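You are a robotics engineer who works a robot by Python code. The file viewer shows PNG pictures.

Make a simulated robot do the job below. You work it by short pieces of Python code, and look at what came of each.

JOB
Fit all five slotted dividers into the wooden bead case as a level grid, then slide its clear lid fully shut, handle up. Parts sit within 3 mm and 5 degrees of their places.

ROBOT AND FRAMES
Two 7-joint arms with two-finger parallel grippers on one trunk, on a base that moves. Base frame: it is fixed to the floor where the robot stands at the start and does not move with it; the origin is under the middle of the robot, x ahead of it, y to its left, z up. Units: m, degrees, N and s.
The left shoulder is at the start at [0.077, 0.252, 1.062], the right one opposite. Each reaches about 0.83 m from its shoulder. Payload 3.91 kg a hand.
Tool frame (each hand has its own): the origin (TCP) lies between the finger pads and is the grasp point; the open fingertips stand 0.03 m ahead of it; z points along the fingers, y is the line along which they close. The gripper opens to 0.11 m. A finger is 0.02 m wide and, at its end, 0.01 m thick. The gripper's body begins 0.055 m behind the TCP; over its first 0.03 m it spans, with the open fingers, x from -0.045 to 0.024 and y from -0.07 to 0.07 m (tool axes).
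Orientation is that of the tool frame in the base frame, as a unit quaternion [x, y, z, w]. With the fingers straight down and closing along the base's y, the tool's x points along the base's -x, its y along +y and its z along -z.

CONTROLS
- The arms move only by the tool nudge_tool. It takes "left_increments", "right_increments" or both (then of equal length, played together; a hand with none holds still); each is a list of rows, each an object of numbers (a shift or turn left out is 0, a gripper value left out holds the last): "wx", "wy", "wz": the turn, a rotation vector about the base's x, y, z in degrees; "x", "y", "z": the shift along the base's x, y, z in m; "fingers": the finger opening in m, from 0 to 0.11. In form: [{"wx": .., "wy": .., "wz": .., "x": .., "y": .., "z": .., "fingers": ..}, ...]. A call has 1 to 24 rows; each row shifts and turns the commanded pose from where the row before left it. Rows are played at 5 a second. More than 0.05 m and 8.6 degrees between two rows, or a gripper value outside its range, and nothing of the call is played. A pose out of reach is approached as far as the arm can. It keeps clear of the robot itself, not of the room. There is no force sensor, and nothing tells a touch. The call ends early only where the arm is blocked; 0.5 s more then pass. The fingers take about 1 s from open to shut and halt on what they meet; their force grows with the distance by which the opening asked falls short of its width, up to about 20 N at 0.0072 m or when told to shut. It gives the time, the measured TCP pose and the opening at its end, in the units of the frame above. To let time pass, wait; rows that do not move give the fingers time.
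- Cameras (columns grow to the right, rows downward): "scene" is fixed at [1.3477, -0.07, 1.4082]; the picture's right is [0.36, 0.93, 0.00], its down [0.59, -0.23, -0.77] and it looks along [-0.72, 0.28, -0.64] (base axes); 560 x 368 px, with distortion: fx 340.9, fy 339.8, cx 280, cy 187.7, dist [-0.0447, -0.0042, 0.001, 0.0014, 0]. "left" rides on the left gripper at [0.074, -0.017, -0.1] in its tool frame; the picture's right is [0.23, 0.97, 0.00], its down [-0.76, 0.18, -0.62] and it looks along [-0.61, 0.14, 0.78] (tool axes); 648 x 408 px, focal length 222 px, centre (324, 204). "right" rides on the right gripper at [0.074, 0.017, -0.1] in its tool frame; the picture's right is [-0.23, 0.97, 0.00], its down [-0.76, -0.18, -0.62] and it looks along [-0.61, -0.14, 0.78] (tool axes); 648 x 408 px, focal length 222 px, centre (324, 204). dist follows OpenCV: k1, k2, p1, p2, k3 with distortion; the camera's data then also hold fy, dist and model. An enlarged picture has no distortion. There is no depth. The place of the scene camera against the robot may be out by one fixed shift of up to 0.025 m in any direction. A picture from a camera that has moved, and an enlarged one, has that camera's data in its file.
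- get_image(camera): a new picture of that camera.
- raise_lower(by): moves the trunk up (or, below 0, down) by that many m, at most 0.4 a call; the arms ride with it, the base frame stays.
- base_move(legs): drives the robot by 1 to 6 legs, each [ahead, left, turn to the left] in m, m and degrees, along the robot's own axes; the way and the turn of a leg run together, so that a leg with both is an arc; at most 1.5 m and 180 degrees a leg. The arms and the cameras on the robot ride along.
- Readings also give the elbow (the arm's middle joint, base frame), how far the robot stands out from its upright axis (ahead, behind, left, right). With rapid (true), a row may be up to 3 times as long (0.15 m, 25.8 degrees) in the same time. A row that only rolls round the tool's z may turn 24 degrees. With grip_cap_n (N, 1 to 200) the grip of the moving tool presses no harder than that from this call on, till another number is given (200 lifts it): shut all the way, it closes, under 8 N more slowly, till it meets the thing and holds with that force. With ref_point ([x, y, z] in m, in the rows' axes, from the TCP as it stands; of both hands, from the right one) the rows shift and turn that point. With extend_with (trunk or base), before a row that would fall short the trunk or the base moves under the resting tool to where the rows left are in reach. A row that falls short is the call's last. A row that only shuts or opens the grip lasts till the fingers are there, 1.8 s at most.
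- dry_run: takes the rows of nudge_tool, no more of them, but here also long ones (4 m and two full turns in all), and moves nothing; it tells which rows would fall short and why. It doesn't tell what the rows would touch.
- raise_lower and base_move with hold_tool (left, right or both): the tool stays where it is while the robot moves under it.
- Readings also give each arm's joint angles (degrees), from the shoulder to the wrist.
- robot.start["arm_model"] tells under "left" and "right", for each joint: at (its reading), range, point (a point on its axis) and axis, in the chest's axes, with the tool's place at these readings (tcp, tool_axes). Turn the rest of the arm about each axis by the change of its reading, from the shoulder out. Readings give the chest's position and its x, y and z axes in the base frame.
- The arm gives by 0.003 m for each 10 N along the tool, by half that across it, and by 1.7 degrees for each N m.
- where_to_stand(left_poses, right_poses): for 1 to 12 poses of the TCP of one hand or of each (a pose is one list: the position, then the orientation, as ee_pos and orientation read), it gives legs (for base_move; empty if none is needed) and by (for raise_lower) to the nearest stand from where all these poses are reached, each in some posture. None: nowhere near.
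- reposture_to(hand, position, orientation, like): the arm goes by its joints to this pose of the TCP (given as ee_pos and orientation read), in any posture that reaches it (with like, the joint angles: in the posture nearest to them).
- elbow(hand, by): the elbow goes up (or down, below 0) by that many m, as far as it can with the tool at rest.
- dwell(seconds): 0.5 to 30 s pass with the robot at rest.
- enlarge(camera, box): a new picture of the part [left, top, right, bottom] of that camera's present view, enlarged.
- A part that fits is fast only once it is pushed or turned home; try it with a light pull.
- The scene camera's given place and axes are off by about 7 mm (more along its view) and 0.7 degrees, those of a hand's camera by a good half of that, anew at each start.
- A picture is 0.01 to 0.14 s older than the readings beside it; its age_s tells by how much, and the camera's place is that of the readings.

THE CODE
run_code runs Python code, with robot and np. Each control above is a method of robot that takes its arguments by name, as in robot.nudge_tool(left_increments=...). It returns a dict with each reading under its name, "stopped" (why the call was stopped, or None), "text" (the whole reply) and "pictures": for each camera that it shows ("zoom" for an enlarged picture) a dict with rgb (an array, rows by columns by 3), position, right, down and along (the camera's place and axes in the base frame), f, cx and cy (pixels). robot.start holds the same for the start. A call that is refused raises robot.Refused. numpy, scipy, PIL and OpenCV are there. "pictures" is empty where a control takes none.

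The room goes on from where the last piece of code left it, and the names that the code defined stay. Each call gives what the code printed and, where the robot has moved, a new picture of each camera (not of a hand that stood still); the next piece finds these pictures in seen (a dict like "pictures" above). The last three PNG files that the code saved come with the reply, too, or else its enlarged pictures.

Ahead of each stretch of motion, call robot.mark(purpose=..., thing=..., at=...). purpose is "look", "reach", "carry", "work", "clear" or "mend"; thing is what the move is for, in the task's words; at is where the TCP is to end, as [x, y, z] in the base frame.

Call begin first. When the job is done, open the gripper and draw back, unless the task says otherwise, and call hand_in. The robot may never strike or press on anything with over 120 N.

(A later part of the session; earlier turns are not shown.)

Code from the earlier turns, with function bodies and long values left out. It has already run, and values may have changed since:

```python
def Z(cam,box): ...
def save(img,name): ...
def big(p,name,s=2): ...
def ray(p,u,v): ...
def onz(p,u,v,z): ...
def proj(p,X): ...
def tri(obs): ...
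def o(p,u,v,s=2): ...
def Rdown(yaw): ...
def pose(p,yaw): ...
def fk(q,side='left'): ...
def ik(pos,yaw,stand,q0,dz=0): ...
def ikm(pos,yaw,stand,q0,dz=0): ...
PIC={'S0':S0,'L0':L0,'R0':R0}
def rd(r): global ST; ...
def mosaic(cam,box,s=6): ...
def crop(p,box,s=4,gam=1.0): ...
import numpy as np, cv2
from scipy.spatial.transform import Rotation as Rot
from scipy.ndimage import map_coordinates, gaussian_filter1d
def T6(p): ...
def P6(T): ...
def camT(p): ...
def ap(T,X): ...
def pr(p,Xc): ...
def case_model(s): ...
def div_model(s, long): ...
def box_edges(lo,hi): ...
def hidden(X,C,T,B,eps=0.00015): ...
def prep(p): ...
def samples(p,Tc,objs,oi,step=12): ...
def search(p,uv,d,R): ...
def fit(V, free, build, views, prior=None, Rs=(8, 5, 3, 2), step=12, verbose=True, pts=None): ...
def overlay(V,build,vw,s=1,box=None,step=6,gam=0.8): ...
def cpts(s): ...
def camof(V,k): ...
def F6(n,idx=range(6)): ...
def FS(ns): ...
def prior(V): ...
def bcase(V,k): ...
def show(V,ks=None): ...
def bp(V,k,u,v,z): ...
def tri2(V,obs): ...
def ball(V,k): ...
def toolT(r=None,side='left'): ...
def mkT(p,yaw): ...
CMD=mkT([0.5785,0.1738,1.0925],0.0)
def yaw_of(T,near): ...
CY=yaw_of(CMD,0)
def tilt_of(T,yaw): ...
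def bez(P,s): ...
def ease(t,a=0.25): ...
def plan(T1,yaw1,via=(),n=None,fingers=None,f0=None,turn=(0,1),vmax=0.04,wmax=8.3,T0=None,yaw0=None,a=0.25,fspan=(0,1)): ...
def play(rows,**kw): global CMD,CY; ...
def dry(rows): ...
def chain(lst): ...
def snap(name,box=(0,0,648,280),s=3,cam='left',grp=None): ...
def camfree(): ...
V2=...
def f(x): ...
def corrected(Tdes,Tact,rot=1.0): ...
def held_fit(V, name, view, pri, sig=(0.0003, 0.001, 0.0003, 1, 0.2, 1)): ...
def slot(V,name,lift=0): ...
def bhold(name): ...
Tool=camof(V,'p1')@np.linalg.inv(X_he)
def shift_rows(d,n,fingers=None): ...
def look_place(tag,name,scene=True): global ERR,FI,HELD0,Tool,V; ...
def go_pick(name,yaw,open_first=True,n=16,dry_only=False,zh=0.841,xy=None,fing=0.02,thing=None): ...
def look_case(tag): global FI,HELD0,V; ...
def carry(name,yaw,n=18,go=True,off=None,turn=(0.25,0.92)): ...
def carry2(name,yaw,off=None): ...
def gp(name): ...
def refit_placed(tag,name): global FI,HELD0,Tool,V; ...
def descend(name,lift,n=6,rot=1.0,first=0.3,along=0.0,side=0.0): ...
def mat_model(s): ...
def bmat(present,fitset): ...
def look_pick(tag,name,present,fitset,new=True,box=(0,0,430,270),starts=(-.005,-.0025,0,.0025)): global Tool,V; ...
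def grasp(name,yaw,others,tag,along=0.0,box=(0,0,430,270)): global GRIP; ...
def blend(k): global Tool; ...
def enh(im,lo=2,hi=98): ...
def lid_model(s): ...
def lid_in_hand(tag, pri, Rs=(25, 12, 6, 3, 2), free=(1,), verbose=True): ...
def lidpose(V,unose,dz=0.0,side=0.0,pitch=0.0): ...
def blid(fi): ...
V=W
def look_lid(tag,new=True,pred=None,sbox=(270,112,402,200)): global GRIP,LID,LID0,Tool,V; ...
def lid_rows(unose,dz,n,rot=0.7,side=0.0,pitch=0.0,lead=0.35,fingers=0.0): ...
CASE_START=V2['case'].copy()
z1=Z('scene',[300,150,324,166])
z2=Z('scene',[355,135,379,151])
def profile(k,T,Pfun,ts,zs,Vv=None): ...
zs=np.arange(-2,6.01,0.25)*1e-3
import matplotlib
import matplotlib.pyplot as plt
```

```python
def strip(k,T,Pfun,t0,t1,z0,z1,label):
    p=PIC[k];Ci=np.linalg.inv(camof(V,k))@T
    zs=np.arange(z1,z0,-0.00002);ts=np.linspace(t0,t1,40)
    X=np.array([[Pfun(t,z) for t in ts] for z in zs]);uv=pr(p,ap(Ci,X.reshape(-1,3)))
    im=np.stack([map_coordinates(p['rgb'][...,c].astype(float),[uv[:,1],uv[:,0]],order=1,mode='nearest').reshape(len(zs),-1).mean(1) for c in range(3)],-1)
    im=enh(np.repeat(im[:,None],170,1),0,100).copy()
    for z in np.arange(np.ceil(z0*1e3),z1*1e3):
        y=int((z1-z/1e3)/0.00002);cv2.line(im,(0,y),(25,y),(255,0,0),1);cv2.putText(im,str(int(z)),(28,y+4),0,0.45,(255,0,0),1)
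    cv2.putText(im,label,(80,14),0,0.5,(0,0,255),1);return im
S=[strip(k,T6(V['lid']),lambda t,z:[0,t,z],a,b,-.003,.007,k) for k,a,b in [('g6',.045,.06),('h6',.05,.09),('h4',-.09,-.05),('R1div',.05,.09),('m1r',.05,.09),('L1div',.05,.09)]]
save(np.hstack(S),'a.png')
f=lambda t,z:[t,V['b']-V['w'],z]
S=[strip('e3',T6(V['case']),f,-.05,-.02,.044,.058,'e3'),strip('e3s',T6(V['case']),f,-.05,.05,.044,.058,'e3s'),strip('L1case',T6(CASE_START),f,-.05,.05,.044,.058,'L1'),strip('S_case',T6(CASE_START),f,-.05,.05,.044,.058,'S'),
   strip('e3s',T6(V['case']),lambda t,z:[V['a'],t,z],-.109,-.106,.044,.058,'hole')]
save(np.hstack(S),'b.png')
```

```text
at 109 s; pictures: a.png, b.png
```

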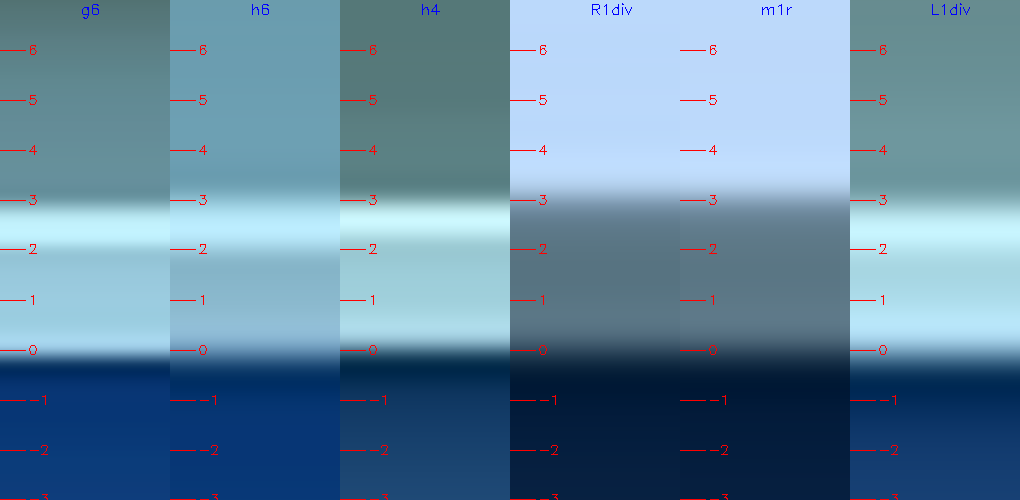

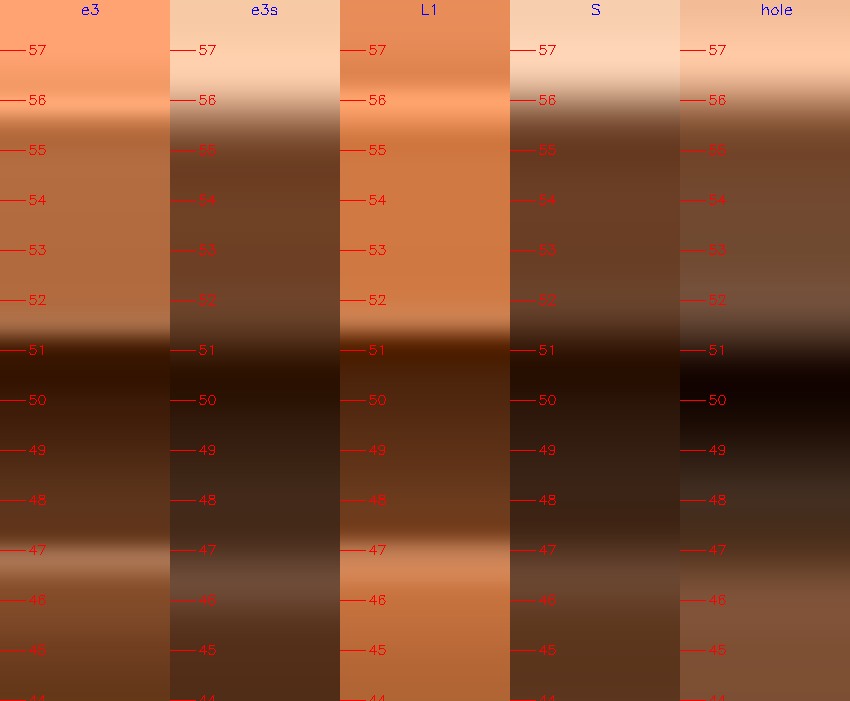

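```python
U=T6(V['case'])[:3,0]
robot.mark(purpose='mend',thing='clear lid that caught on the groove lips',at=list(map(float,CMD[:3,3]-U*0.0045-[0,0,0.0028])))
T=CMD.copy();T[:3,3]+=-U*0.0048+[0,0,-0.0028]
p=CMD[:3,3]
r=play(plan(T,CY,via=[p-U*0.004],n=4,fingers=0.0))
look_lid('e4')
```

```text
stopped None t 110.1 L [0.4311 0.4366 0.8278] [ 0.741 -0.672  0.004 -0.003] 0.0135 q [-42.1, 40.3, 77.9, 127.9, -100.3, 95.4, -95.6] el [0.1337, 0.3521, 0.9913]
cmd [0.4309 0.4356 0.8275] 95.47 meas-cmd mm [0.2 1.  0.3] deg [ 0.16 -0.43  0.12]
[('e4s', 0, 330, 0.35)]
case moved [ 0.3266  0.0567  0.      0.      0.     -0.0018]
[('e4', 0, 300, 0.34), ('e4', 2, 28, 0.74), ('e4', 3, 92, 0.73), ('e4', 4, 52, 0.25), ('e4', 5, 75, 0.74), ('e4', 6, 21, 0.38)]
n [-0.0016 -0.0017  0.0013 -0.0689  0.1136  0.0508] [0.0002 0.0002 0.0001 0.042  0.0386 0.0371]
tool-cmd [1.9434 1.766  3.7312] [ 0.1415 -0.2254  0.0861]
[('e4', 0, 132, 0.47)]
grip change [ 0.0476 -0.0547  0.3485  0.0347 -0.1798  0.0528]
hand cam nose -v, nose +v, tail (u,v,dz): [[-69.88, -105.69, -0.05], [-69.42, 106.31, 0.32], [-219.14, 0.63, -1.05]] rpy [ 0.1  -0.45 -0.12]
[('e4', 1, 147, 0.41), ('e4s', 1, 222, 0.88)]
both nose -v, nose +v, tail (u,v,dz): [[-69.84, -105.92, -0.07], [-69.21, 106.08, 0.04], [-219.02, 0.53, -0.74]] rpy [ 0.03 -0.28 -0.17]
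[0.     0.0001 0.0001 0.0428 0.0551 0.0359]
at 110 s; pictures: scene, c.png, a.png, b.png
```

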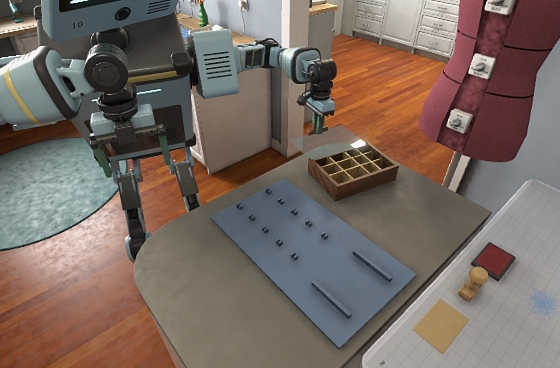

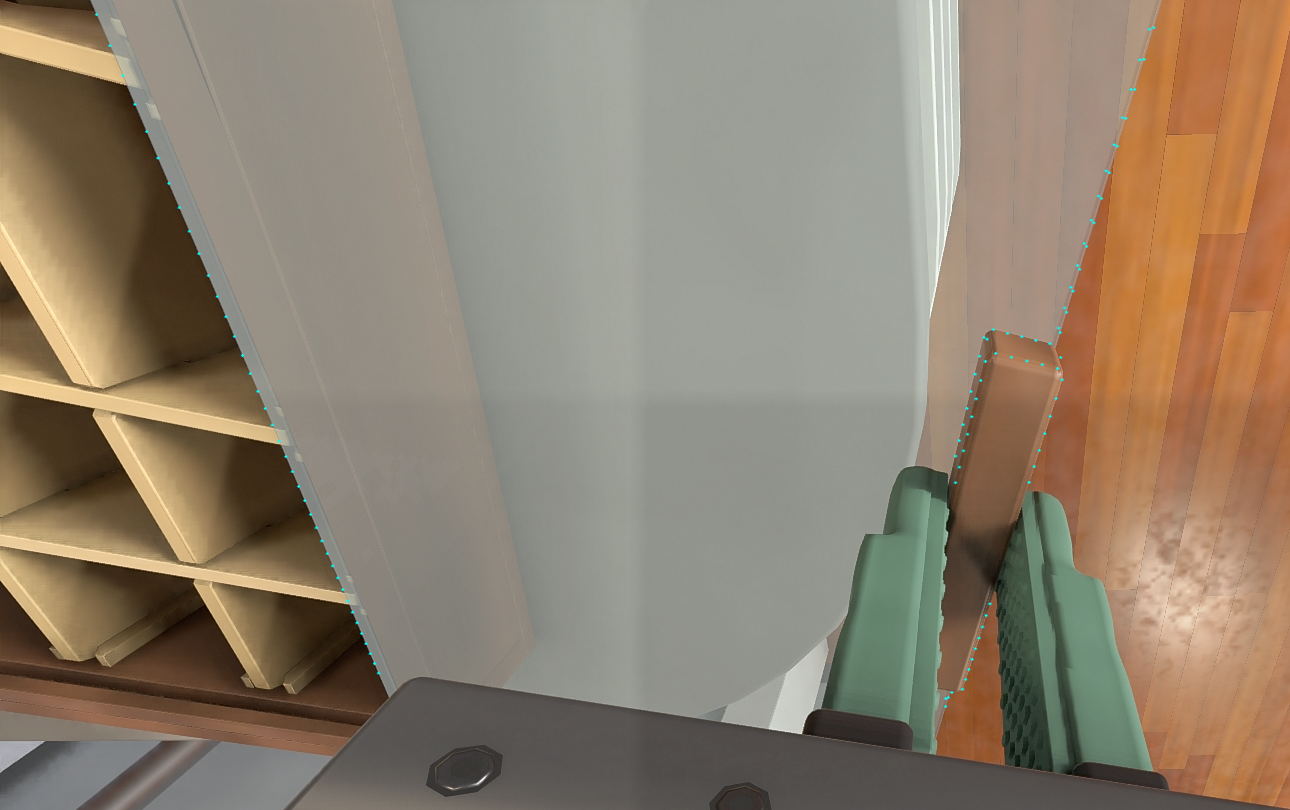

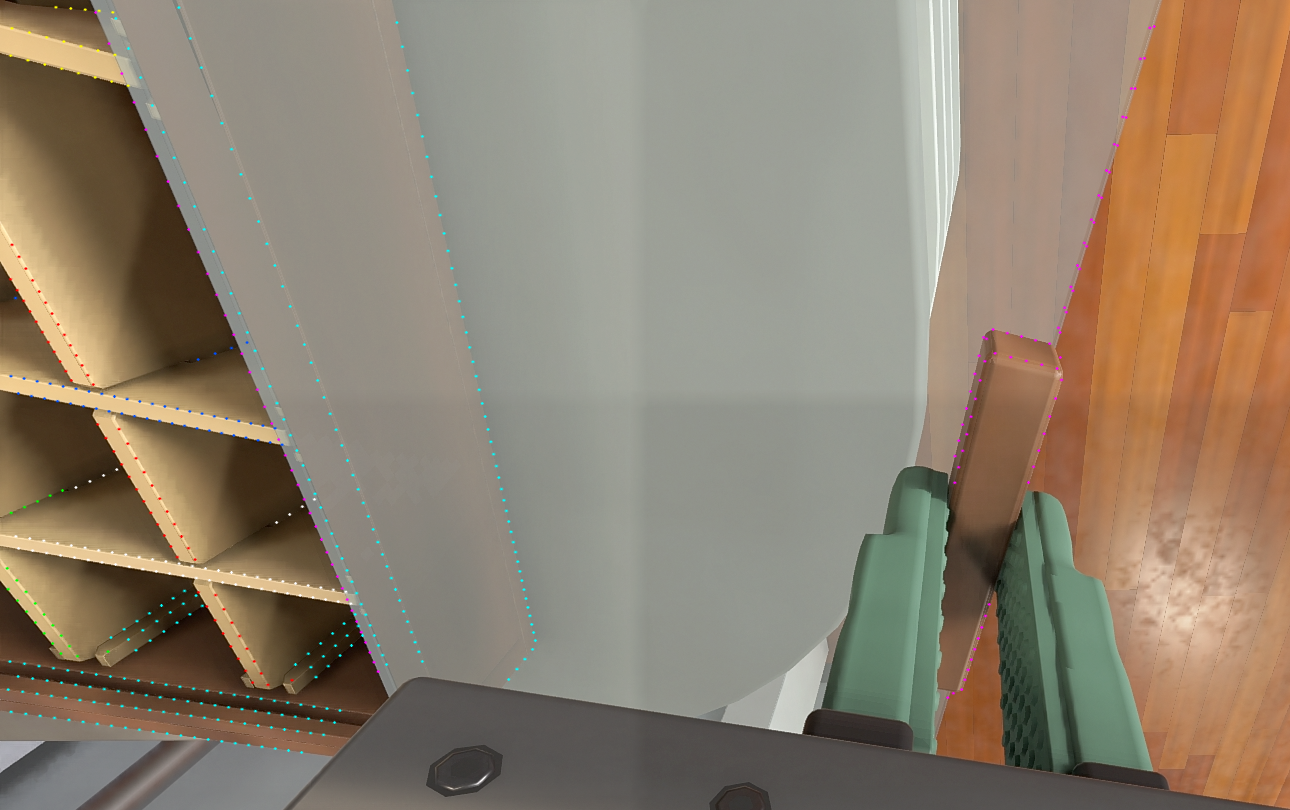

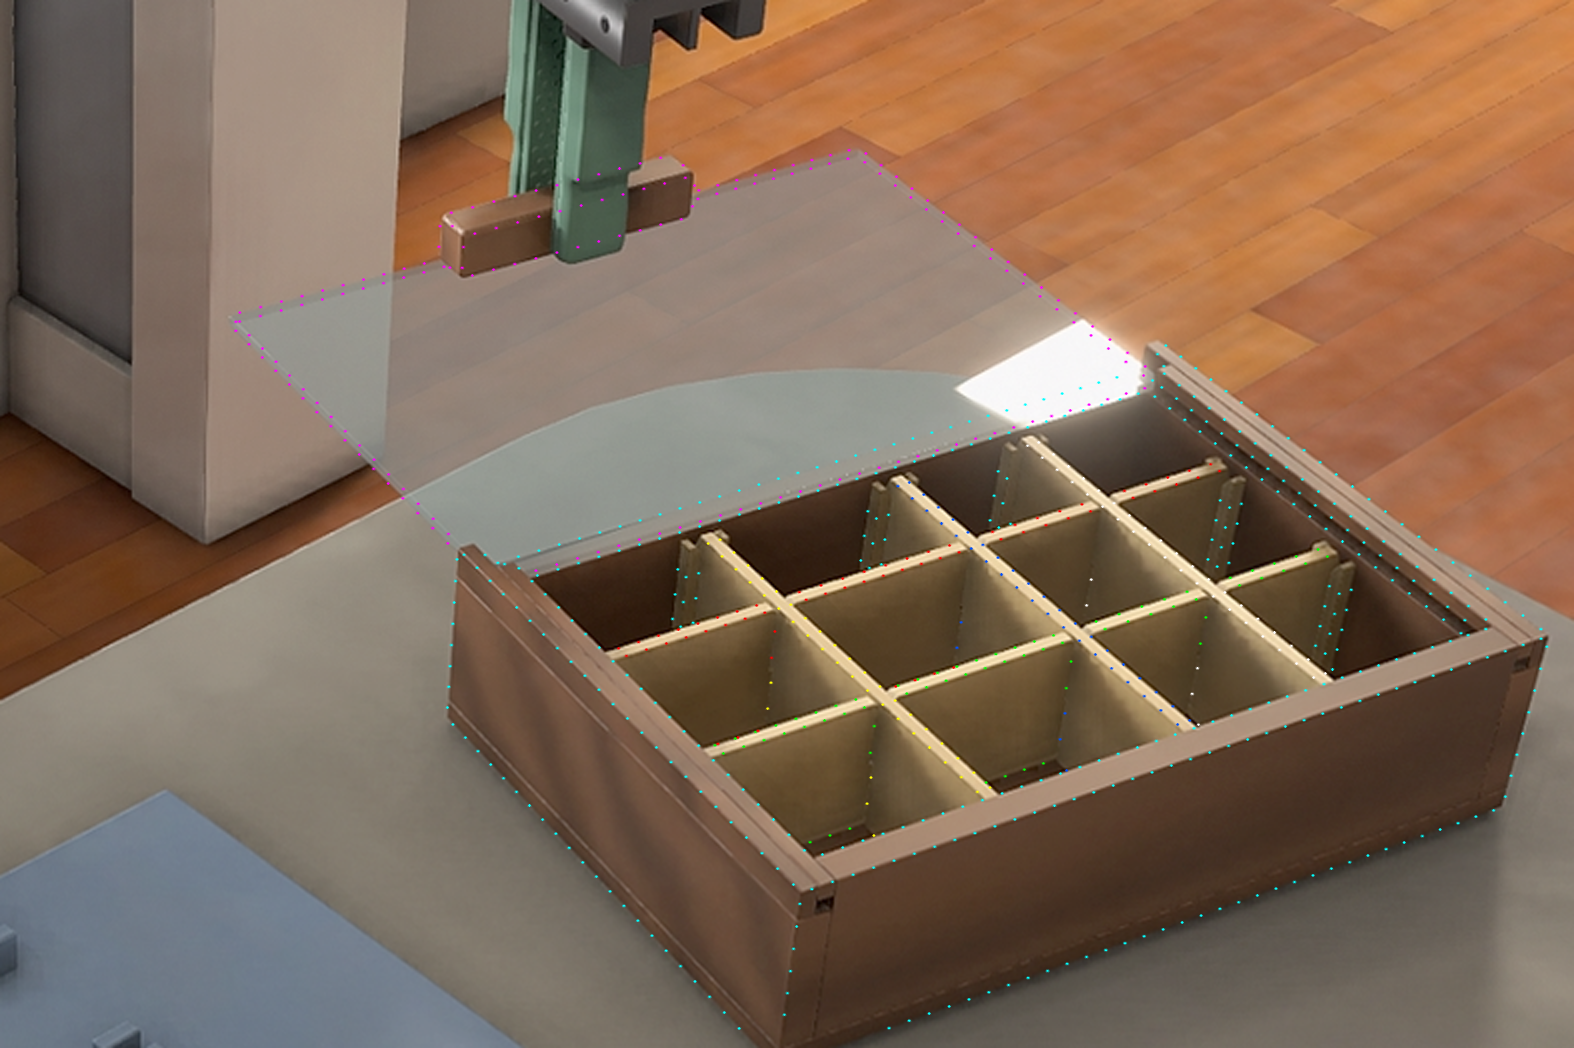

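```python
robot.mark(purpose='work',thing='clear lid, slid into its grooves',at=[0.573,0.450,0.828])
U=T6(V['case'])[:3,0]
r=play(shift_rows(U*0.011,5,0.0))
look_lid('e5')
```

```text
stopped None t 111.3 L [0.442  0.4371 0.8276] [ 0.741 -0.672  0.004 -0.001] 0.0135 q [-41.7, 42.2, 77.2, 127.3, -100.4, 95.3, -94.2] el [0.1418, 0.3537, 0.9909]
cmd [0.4418 0.4367 0.8275] 95.47 meas-cmd mm [0.2 0.4 0.1] deg [-0.01 -0.28  0.12]
[('e5s', 0, 328, 0.34)]
case moved [-0.0467  0.0054  0.      0.      0.      0.0136]
[('e5', 0, 295, 0.48), ('e5', 2, 37, 0.74), ('e5', 3, 118, 0.77), ('e5', 4, 61, 0.19), ('e5', 5, 81, 0.71), ('e5', 6, 29, 0.3)]
n [-0.0018 -0.001   0.0001 -0.1065  0.1654 -0.0551] [0.0001 0.0002 0.0001 0.0408 0.0367 0.0362]
tool-cmd [0.4401 0.809  3.1629] [ 0.1191 -0.1111  0.2278]
[('e5', 0, 124, 0.66)]
grip change [ 0.0419 -0.0727  0.4019  0.3487 -0.4352 -0.005 ]
hand cam nose -v, nose +v, tail (u,v,dz): [[-60.31, -106.25, -0.78], [-60.13, 105.75, 0.71], [-209.71, -0.11, -1.58]] rpy [ 0.4  -0.59 -0.05]
[('e5', 1, 147, 0.37), ('e5s', 1, 218, 0.9)]
both nose -v, nose +v, tail (u,v,dz): [[-60.19, -106.45, 0.21], [-59.89, 105.55, 0.17], [-209.53, -0.25, -1.38]] rpy [-0.01 -0.6  -0.08]
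[0.     0.0001 0.0001 0.0426 0.0553 0.0365]
at 111 s; pictures: scene, left, c.png, a.png, b.png
```

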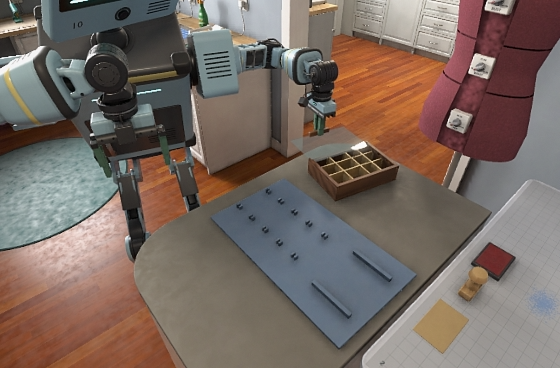

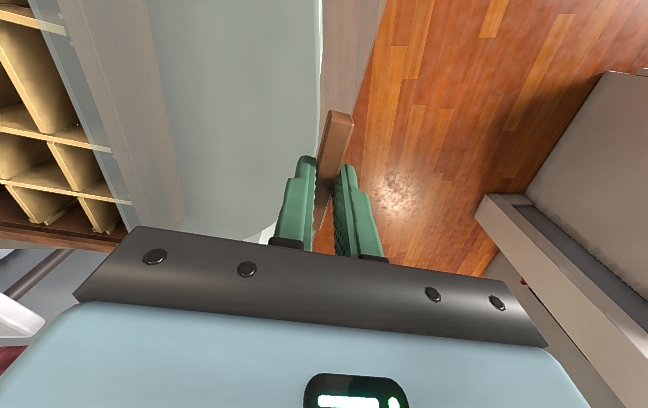

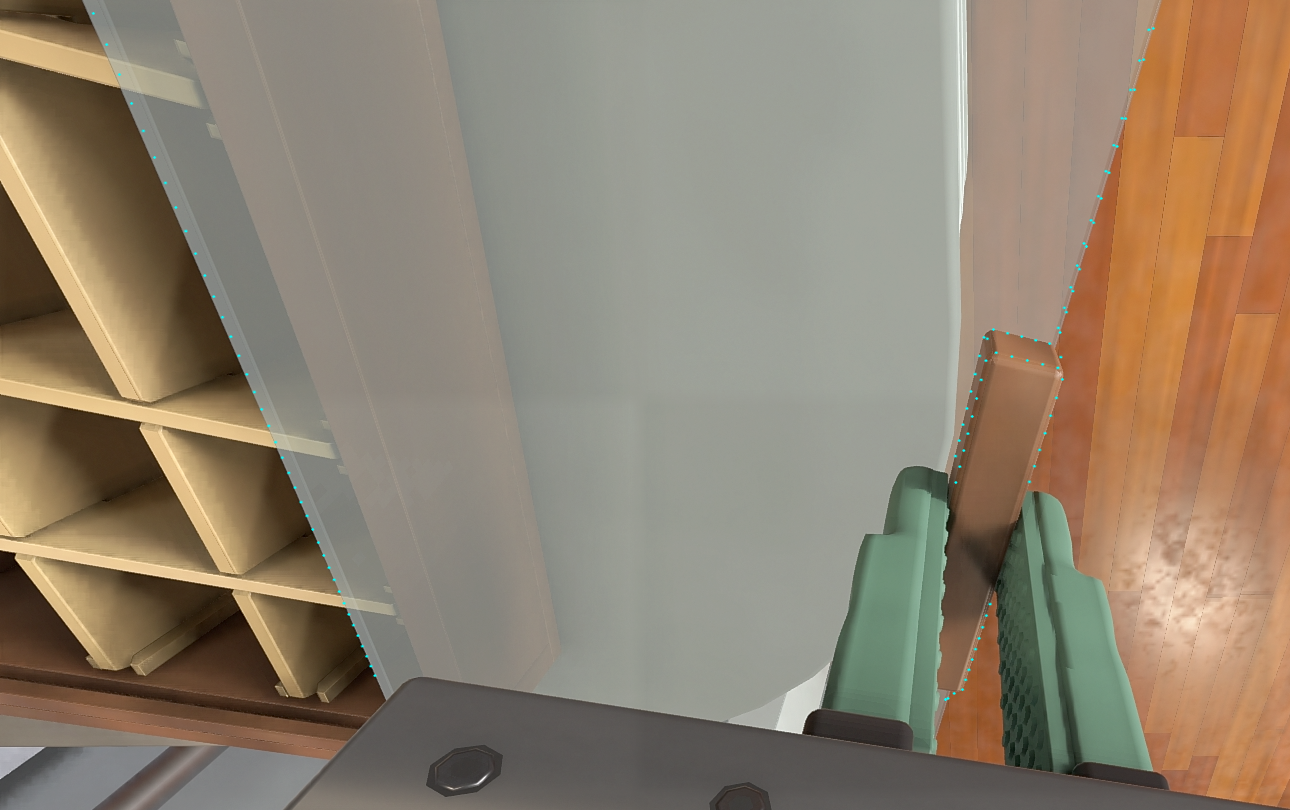

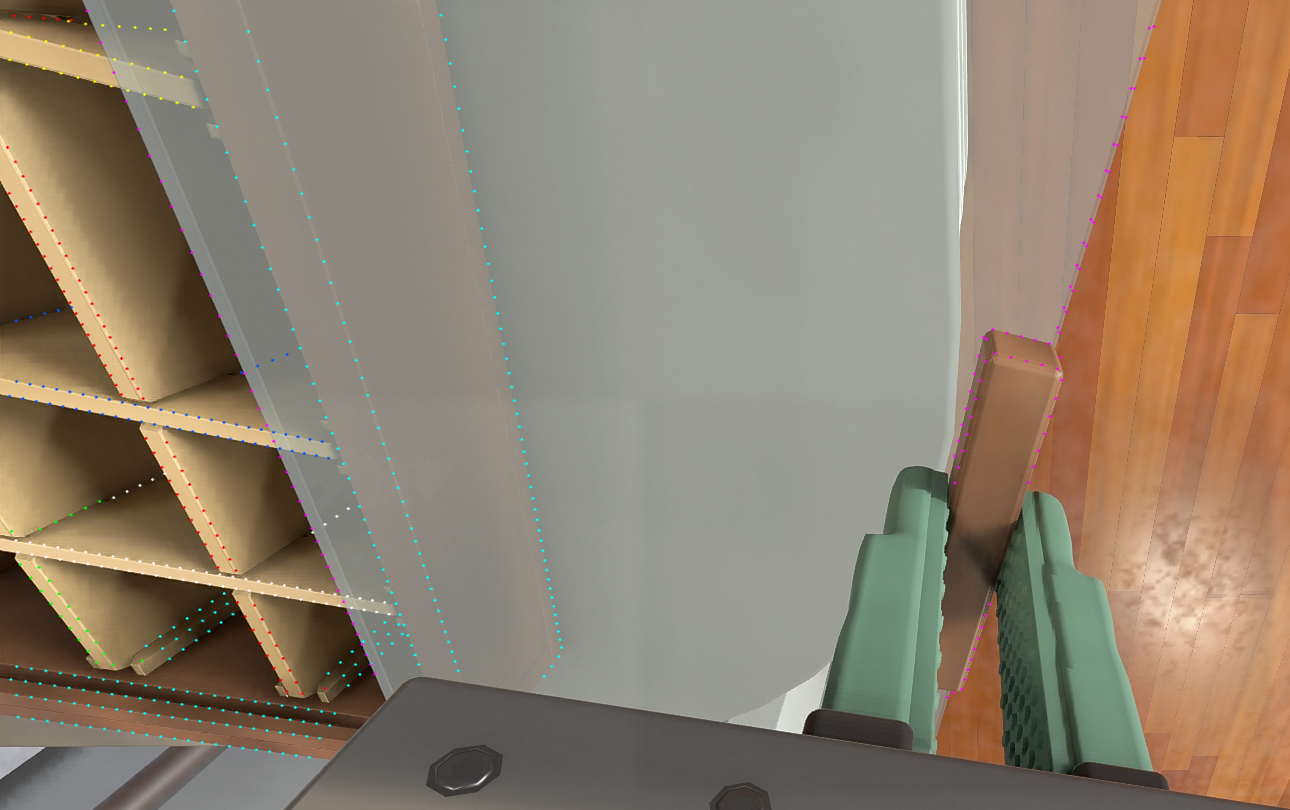

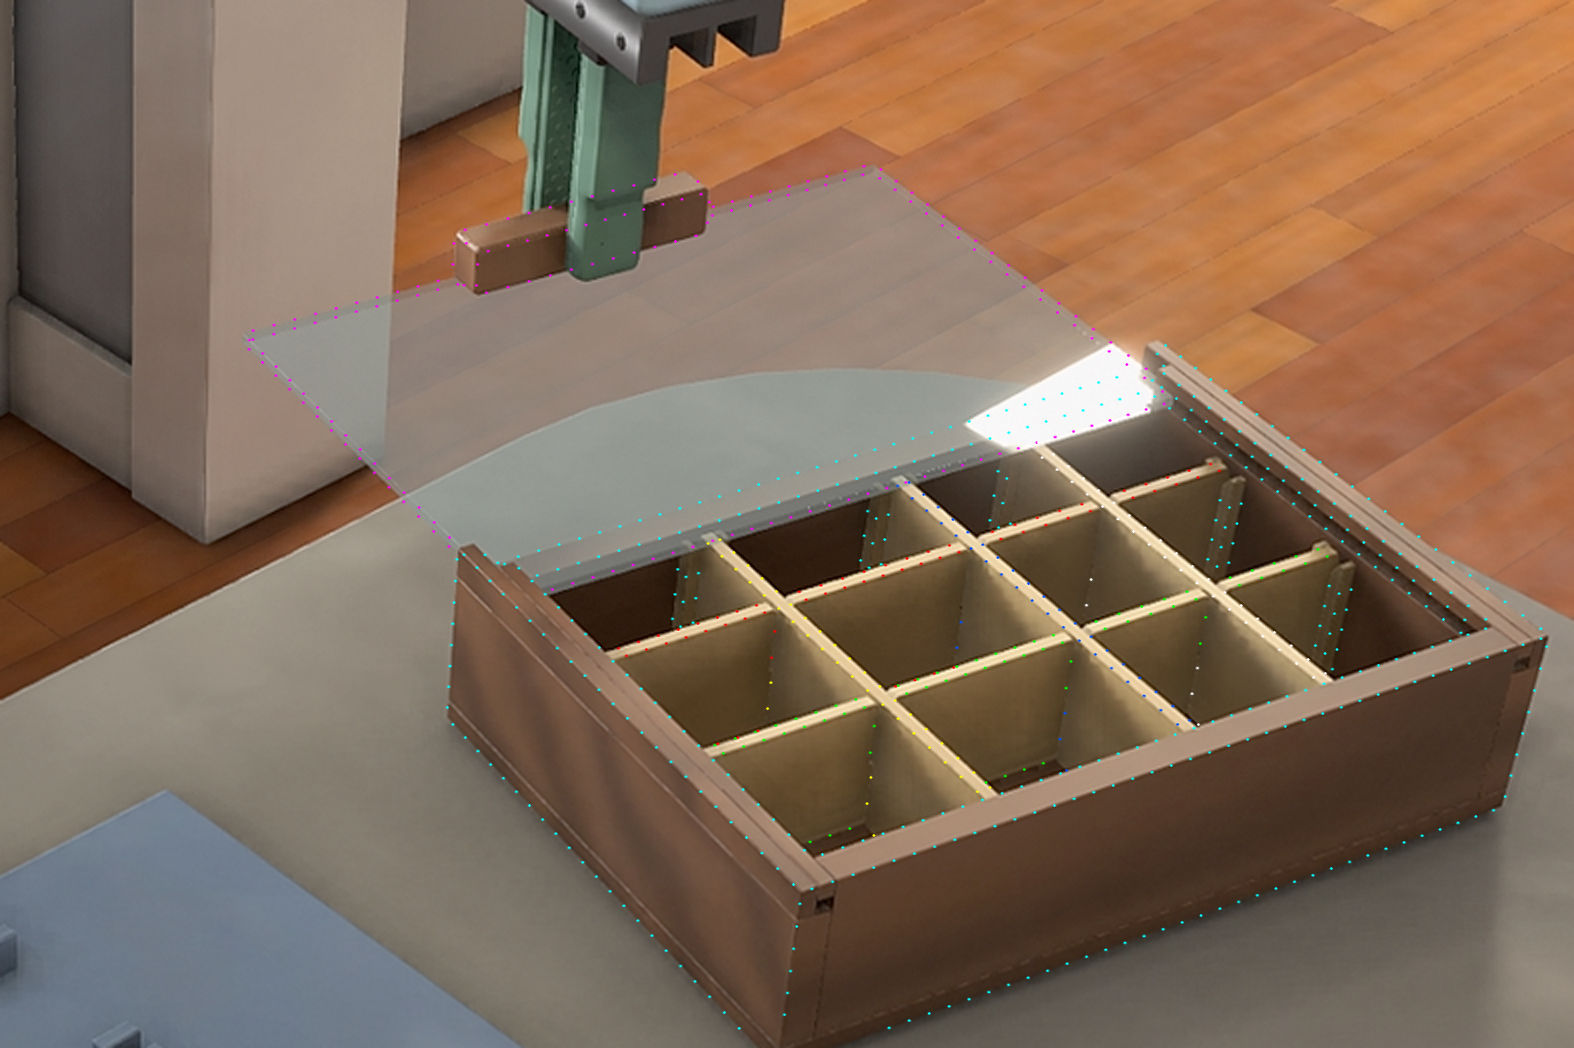

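```python
r=play(shift_rows(U*0.030+[0,0,0.0012],7,0.0))
look_lid('e6')
```

```text
stopped None t 113.0 L [0.4715 0.4407 0.8277] [ 0.741 -0.672  0.003  0.   ] 0.0135 q [-40.4, 48.0, 75.6, 124.8, -100.0, 95.3, -90.7] el [0.1706, 0.3776, 0.9943]
cmd [0.4717 0.4396 0.8287] 95.47 meas-cmd mm [-0.2  1.1 -1. ] deg [-0.02 -0.12  0.12]
[('e6s', 0, 309, 0.32)]
case moved [-0.0106 -0.0611  0.      0.      0.      0.0334]
[('e6', 0, 309, 0.5), ('e6', 2, 93, 0.53), ('e6', 3, 124, 0.65), ('e6', 4, 89, 0.23), ('e6', 5, 107, 0.68), ('e6', 6, 51, 0.17)]
n [-0.0011 -0.0016  0.0012 -0.1667  0.0946 -0.1667] [0.0001 0.0001 0.0001 0.0357 0.0302 0.026 ]
tool-cmd [0.7923 1.2728 2.6549] [ 0.1015 -0.0137  0.2287]
[('e6', 0, 124, 0.51)]
grip change [ 0.083  -0.0697  0.4233  0.3524 -0.4395 -0.0062]
hand cam nose -v, nose +v, tail (u,v,dz): [[-29.98, -105.75, -0.29], [-29.67, 106.24, 1.18], [-179.32, 0.47, -0.86]] rpy [ 0.4  -0.5  -0.09]
[('e6', 1, 147, 0.33), ('e6s', 1, 212, 0.68)]
both nose -v, nose +v, tail (u,v,dz): [[-29.91, -105.98, 0.68], [-29.43, 106.02, 0.66], [-179.16, 0.36, -0.83]] rpy [-0.   -0.57 -0.13]
[0.     0.0001 0.0001 0.0408 0.0511 0.0358]
at 113 s; pictures: scene, left, c.png, a.png, b.png
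```

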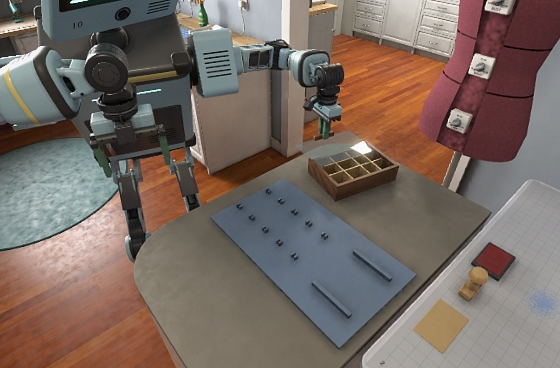

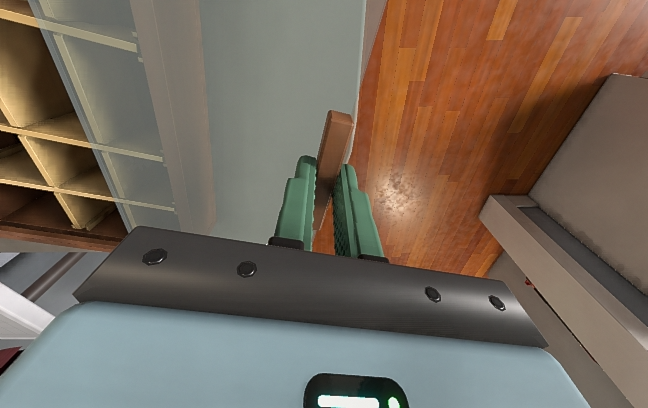

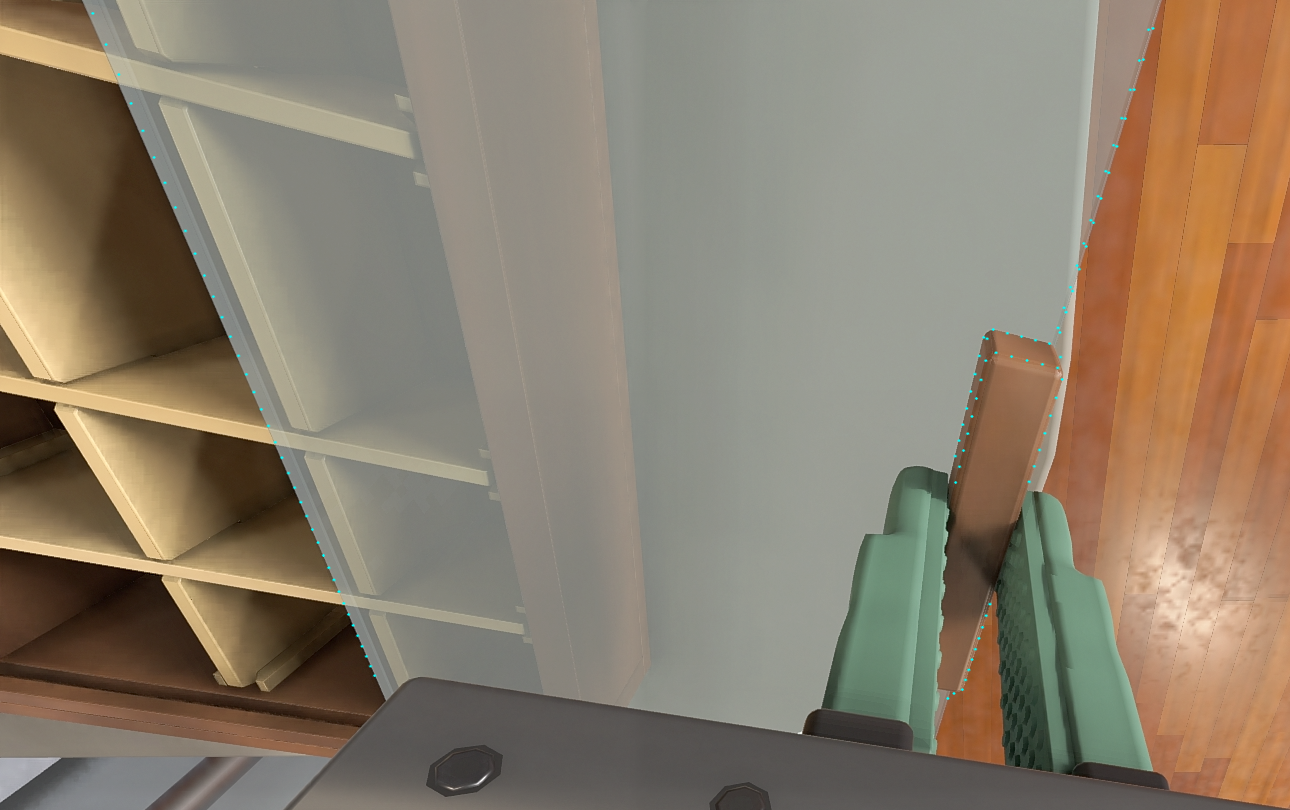

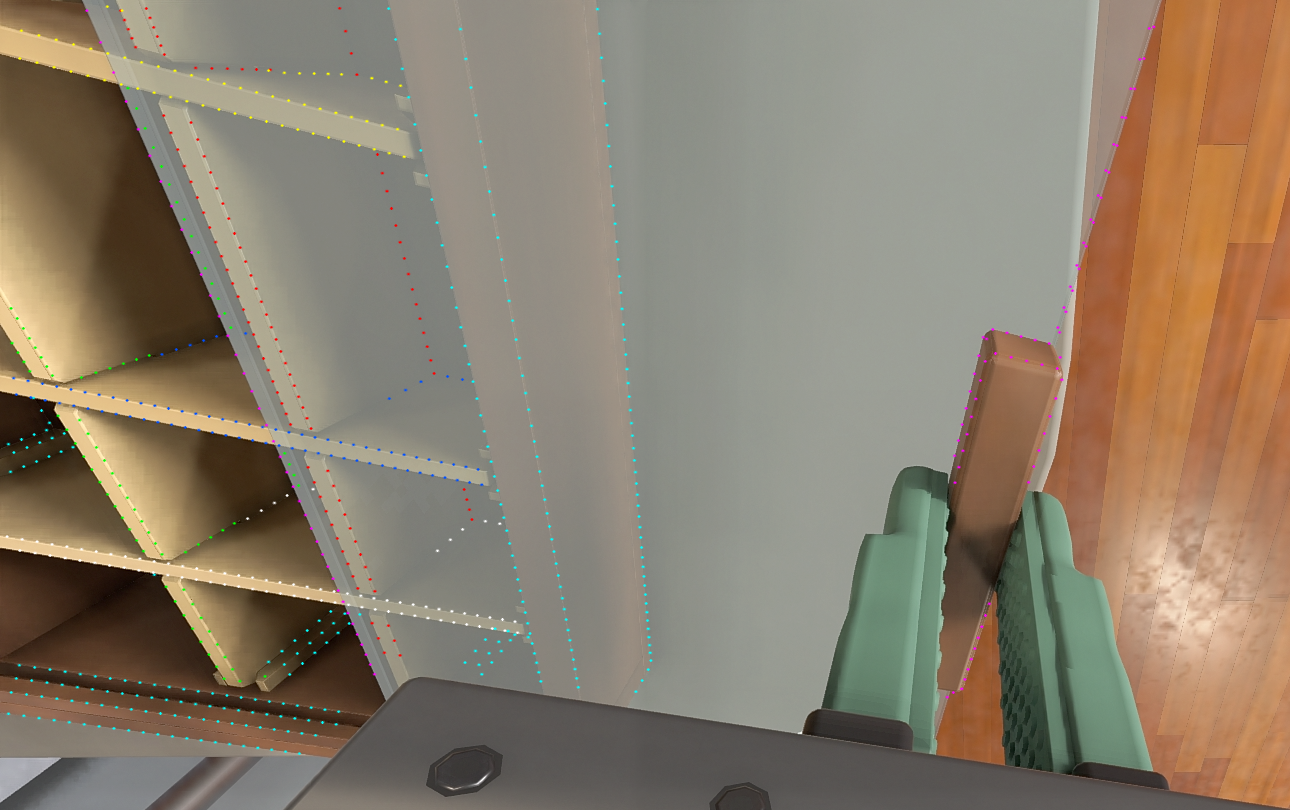

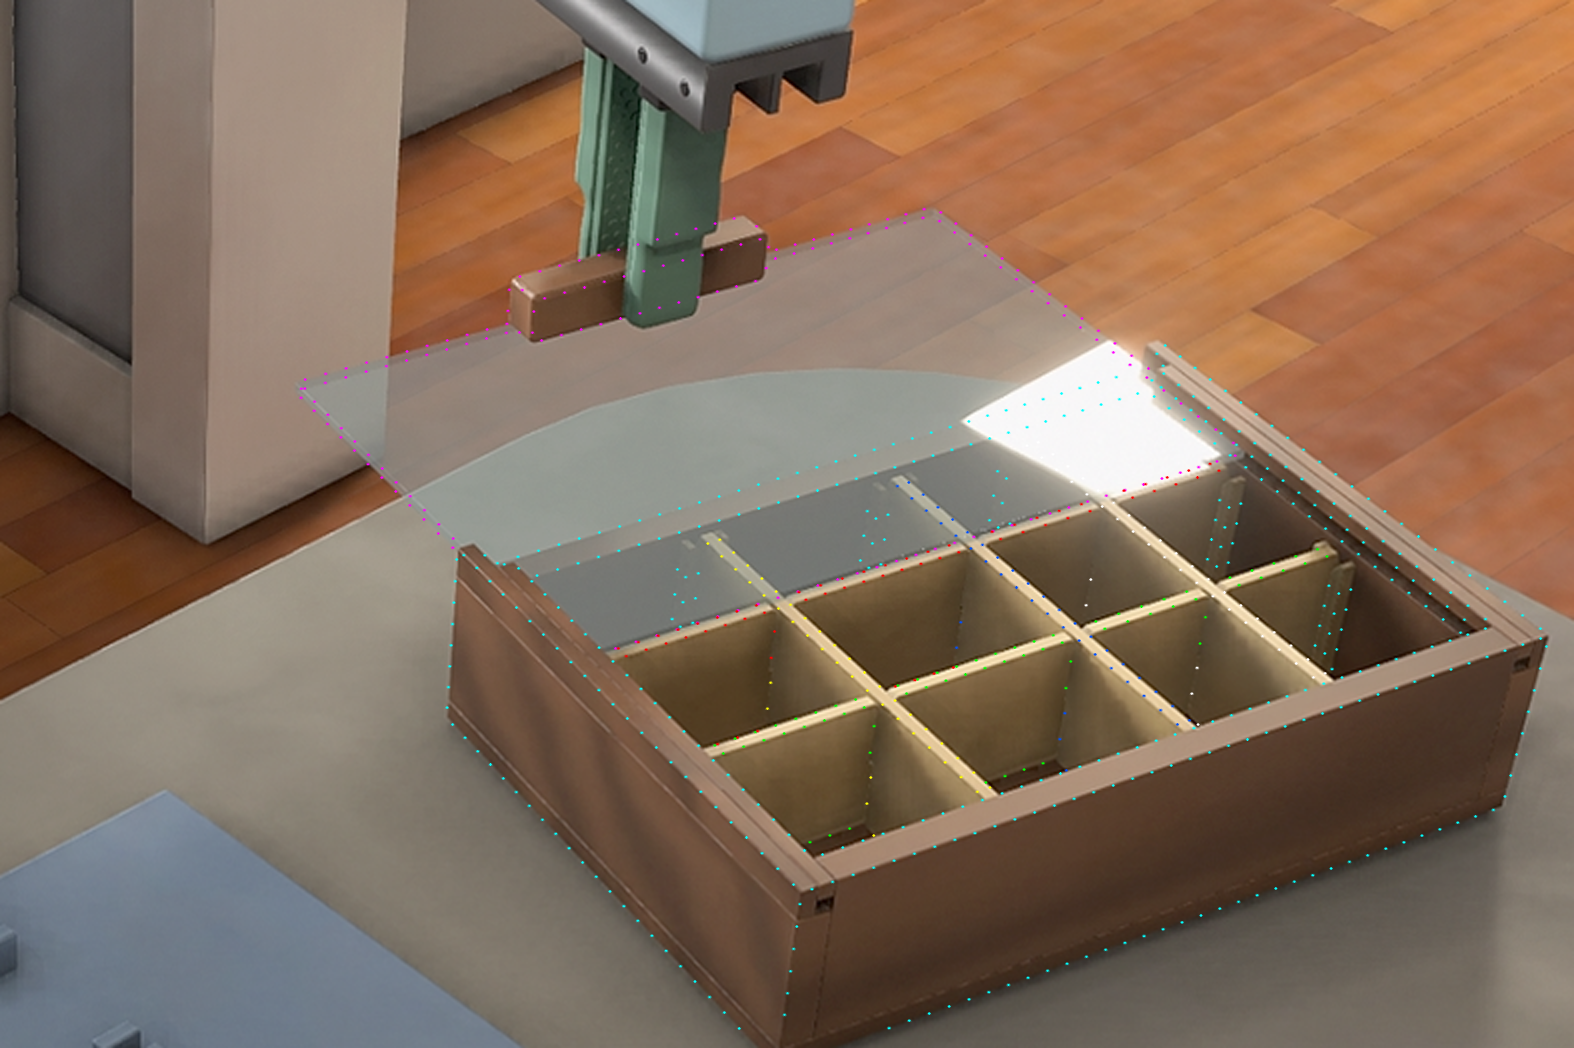

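```python
U=T6(V['case'])[:3,0];Vv=T6(V['case'])[:3,1]
GRIP=np.linalg.inv(Tool)@LID
T=CMD.copy();T[:3,3]+=U*0.050+[0,0,0.0009];T[:3,:3]=Rot.from_rotvec(Vv*0.45,degrees=True).as_matrix()@CMD[:3,:3]
p=CMD[:3,3]
r=play(plan(T,CY,via=[p+U*0.02+[0,0,0.0009]],turn=(0,0.6),n=8,fingers=0.0))
look_lid('e7')
```

```text
stopped None t 114.9 L [0.5203 0.444  0.8284] [ 0.742 -0.67   0.001  0.003] 0.0135 q [-38.3, 57.2, 72.6, 119.7, -99.2, 94.6, -86.0] el [0.2141, 0.4078, 0.9998]
cmd [0.5215 0.4445 0.8296] 95.47 meas-cmd mm [-1.2 -0.5 -1.2] deg [-0.08 -0.16  0.37]
[('e7s', 0, 306, 0.37)]
case moved [ 0.0418 -0.0615  0.      0.      0.     -0.0241]
[('e7', 0, 337, 0.52), ('e7', 2, 129, 0.54), ('e7', 3, 126, 0.33), ('e7', 4, 128, 0.34), ('e7', 5, 123, 0.39), ('e7', 6, 103, 0.2)]
n [-0.0005 -0.0004 -0.0005  0.0129  0.0247  0.0001] [0.0001 0.0001 0.0001 0.0285 0.0216 0.0177]
tool-cmd [-0.7363  1.3046  2.9102] [-0.0302 -0.1938  0.3979]
[('e7', 0, 131, 0.25)]
grip change [-0.1041 -0.0368  0.1395  0.2624  0.2434  0.0896]
hand cam nose -v, nose +v, tail (u,v,dz): [[18.74, -105.15, 0.45], [18.18, 106.84, 0.85], [-131.04, 0.45, 0.53]] rpy [ 0.11 -0.05  0.15]
[('e7', 1, 147, 0.37), ('e7s', 1, 181, 0.83)]
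both nose -v, nose +v, tail (u,v,dz): [[18.61, -105.47, 0.58], [18.45, 106.53, 0.54], [-130.97, 0.42, 0.5]] rpy [-0.01 -0.03  0.04]
[0.     0.0001 0.0001 0.046  0.0499 0.0452]
at 115 s; pictures: scene, left, c.png, a.png, b.png
```

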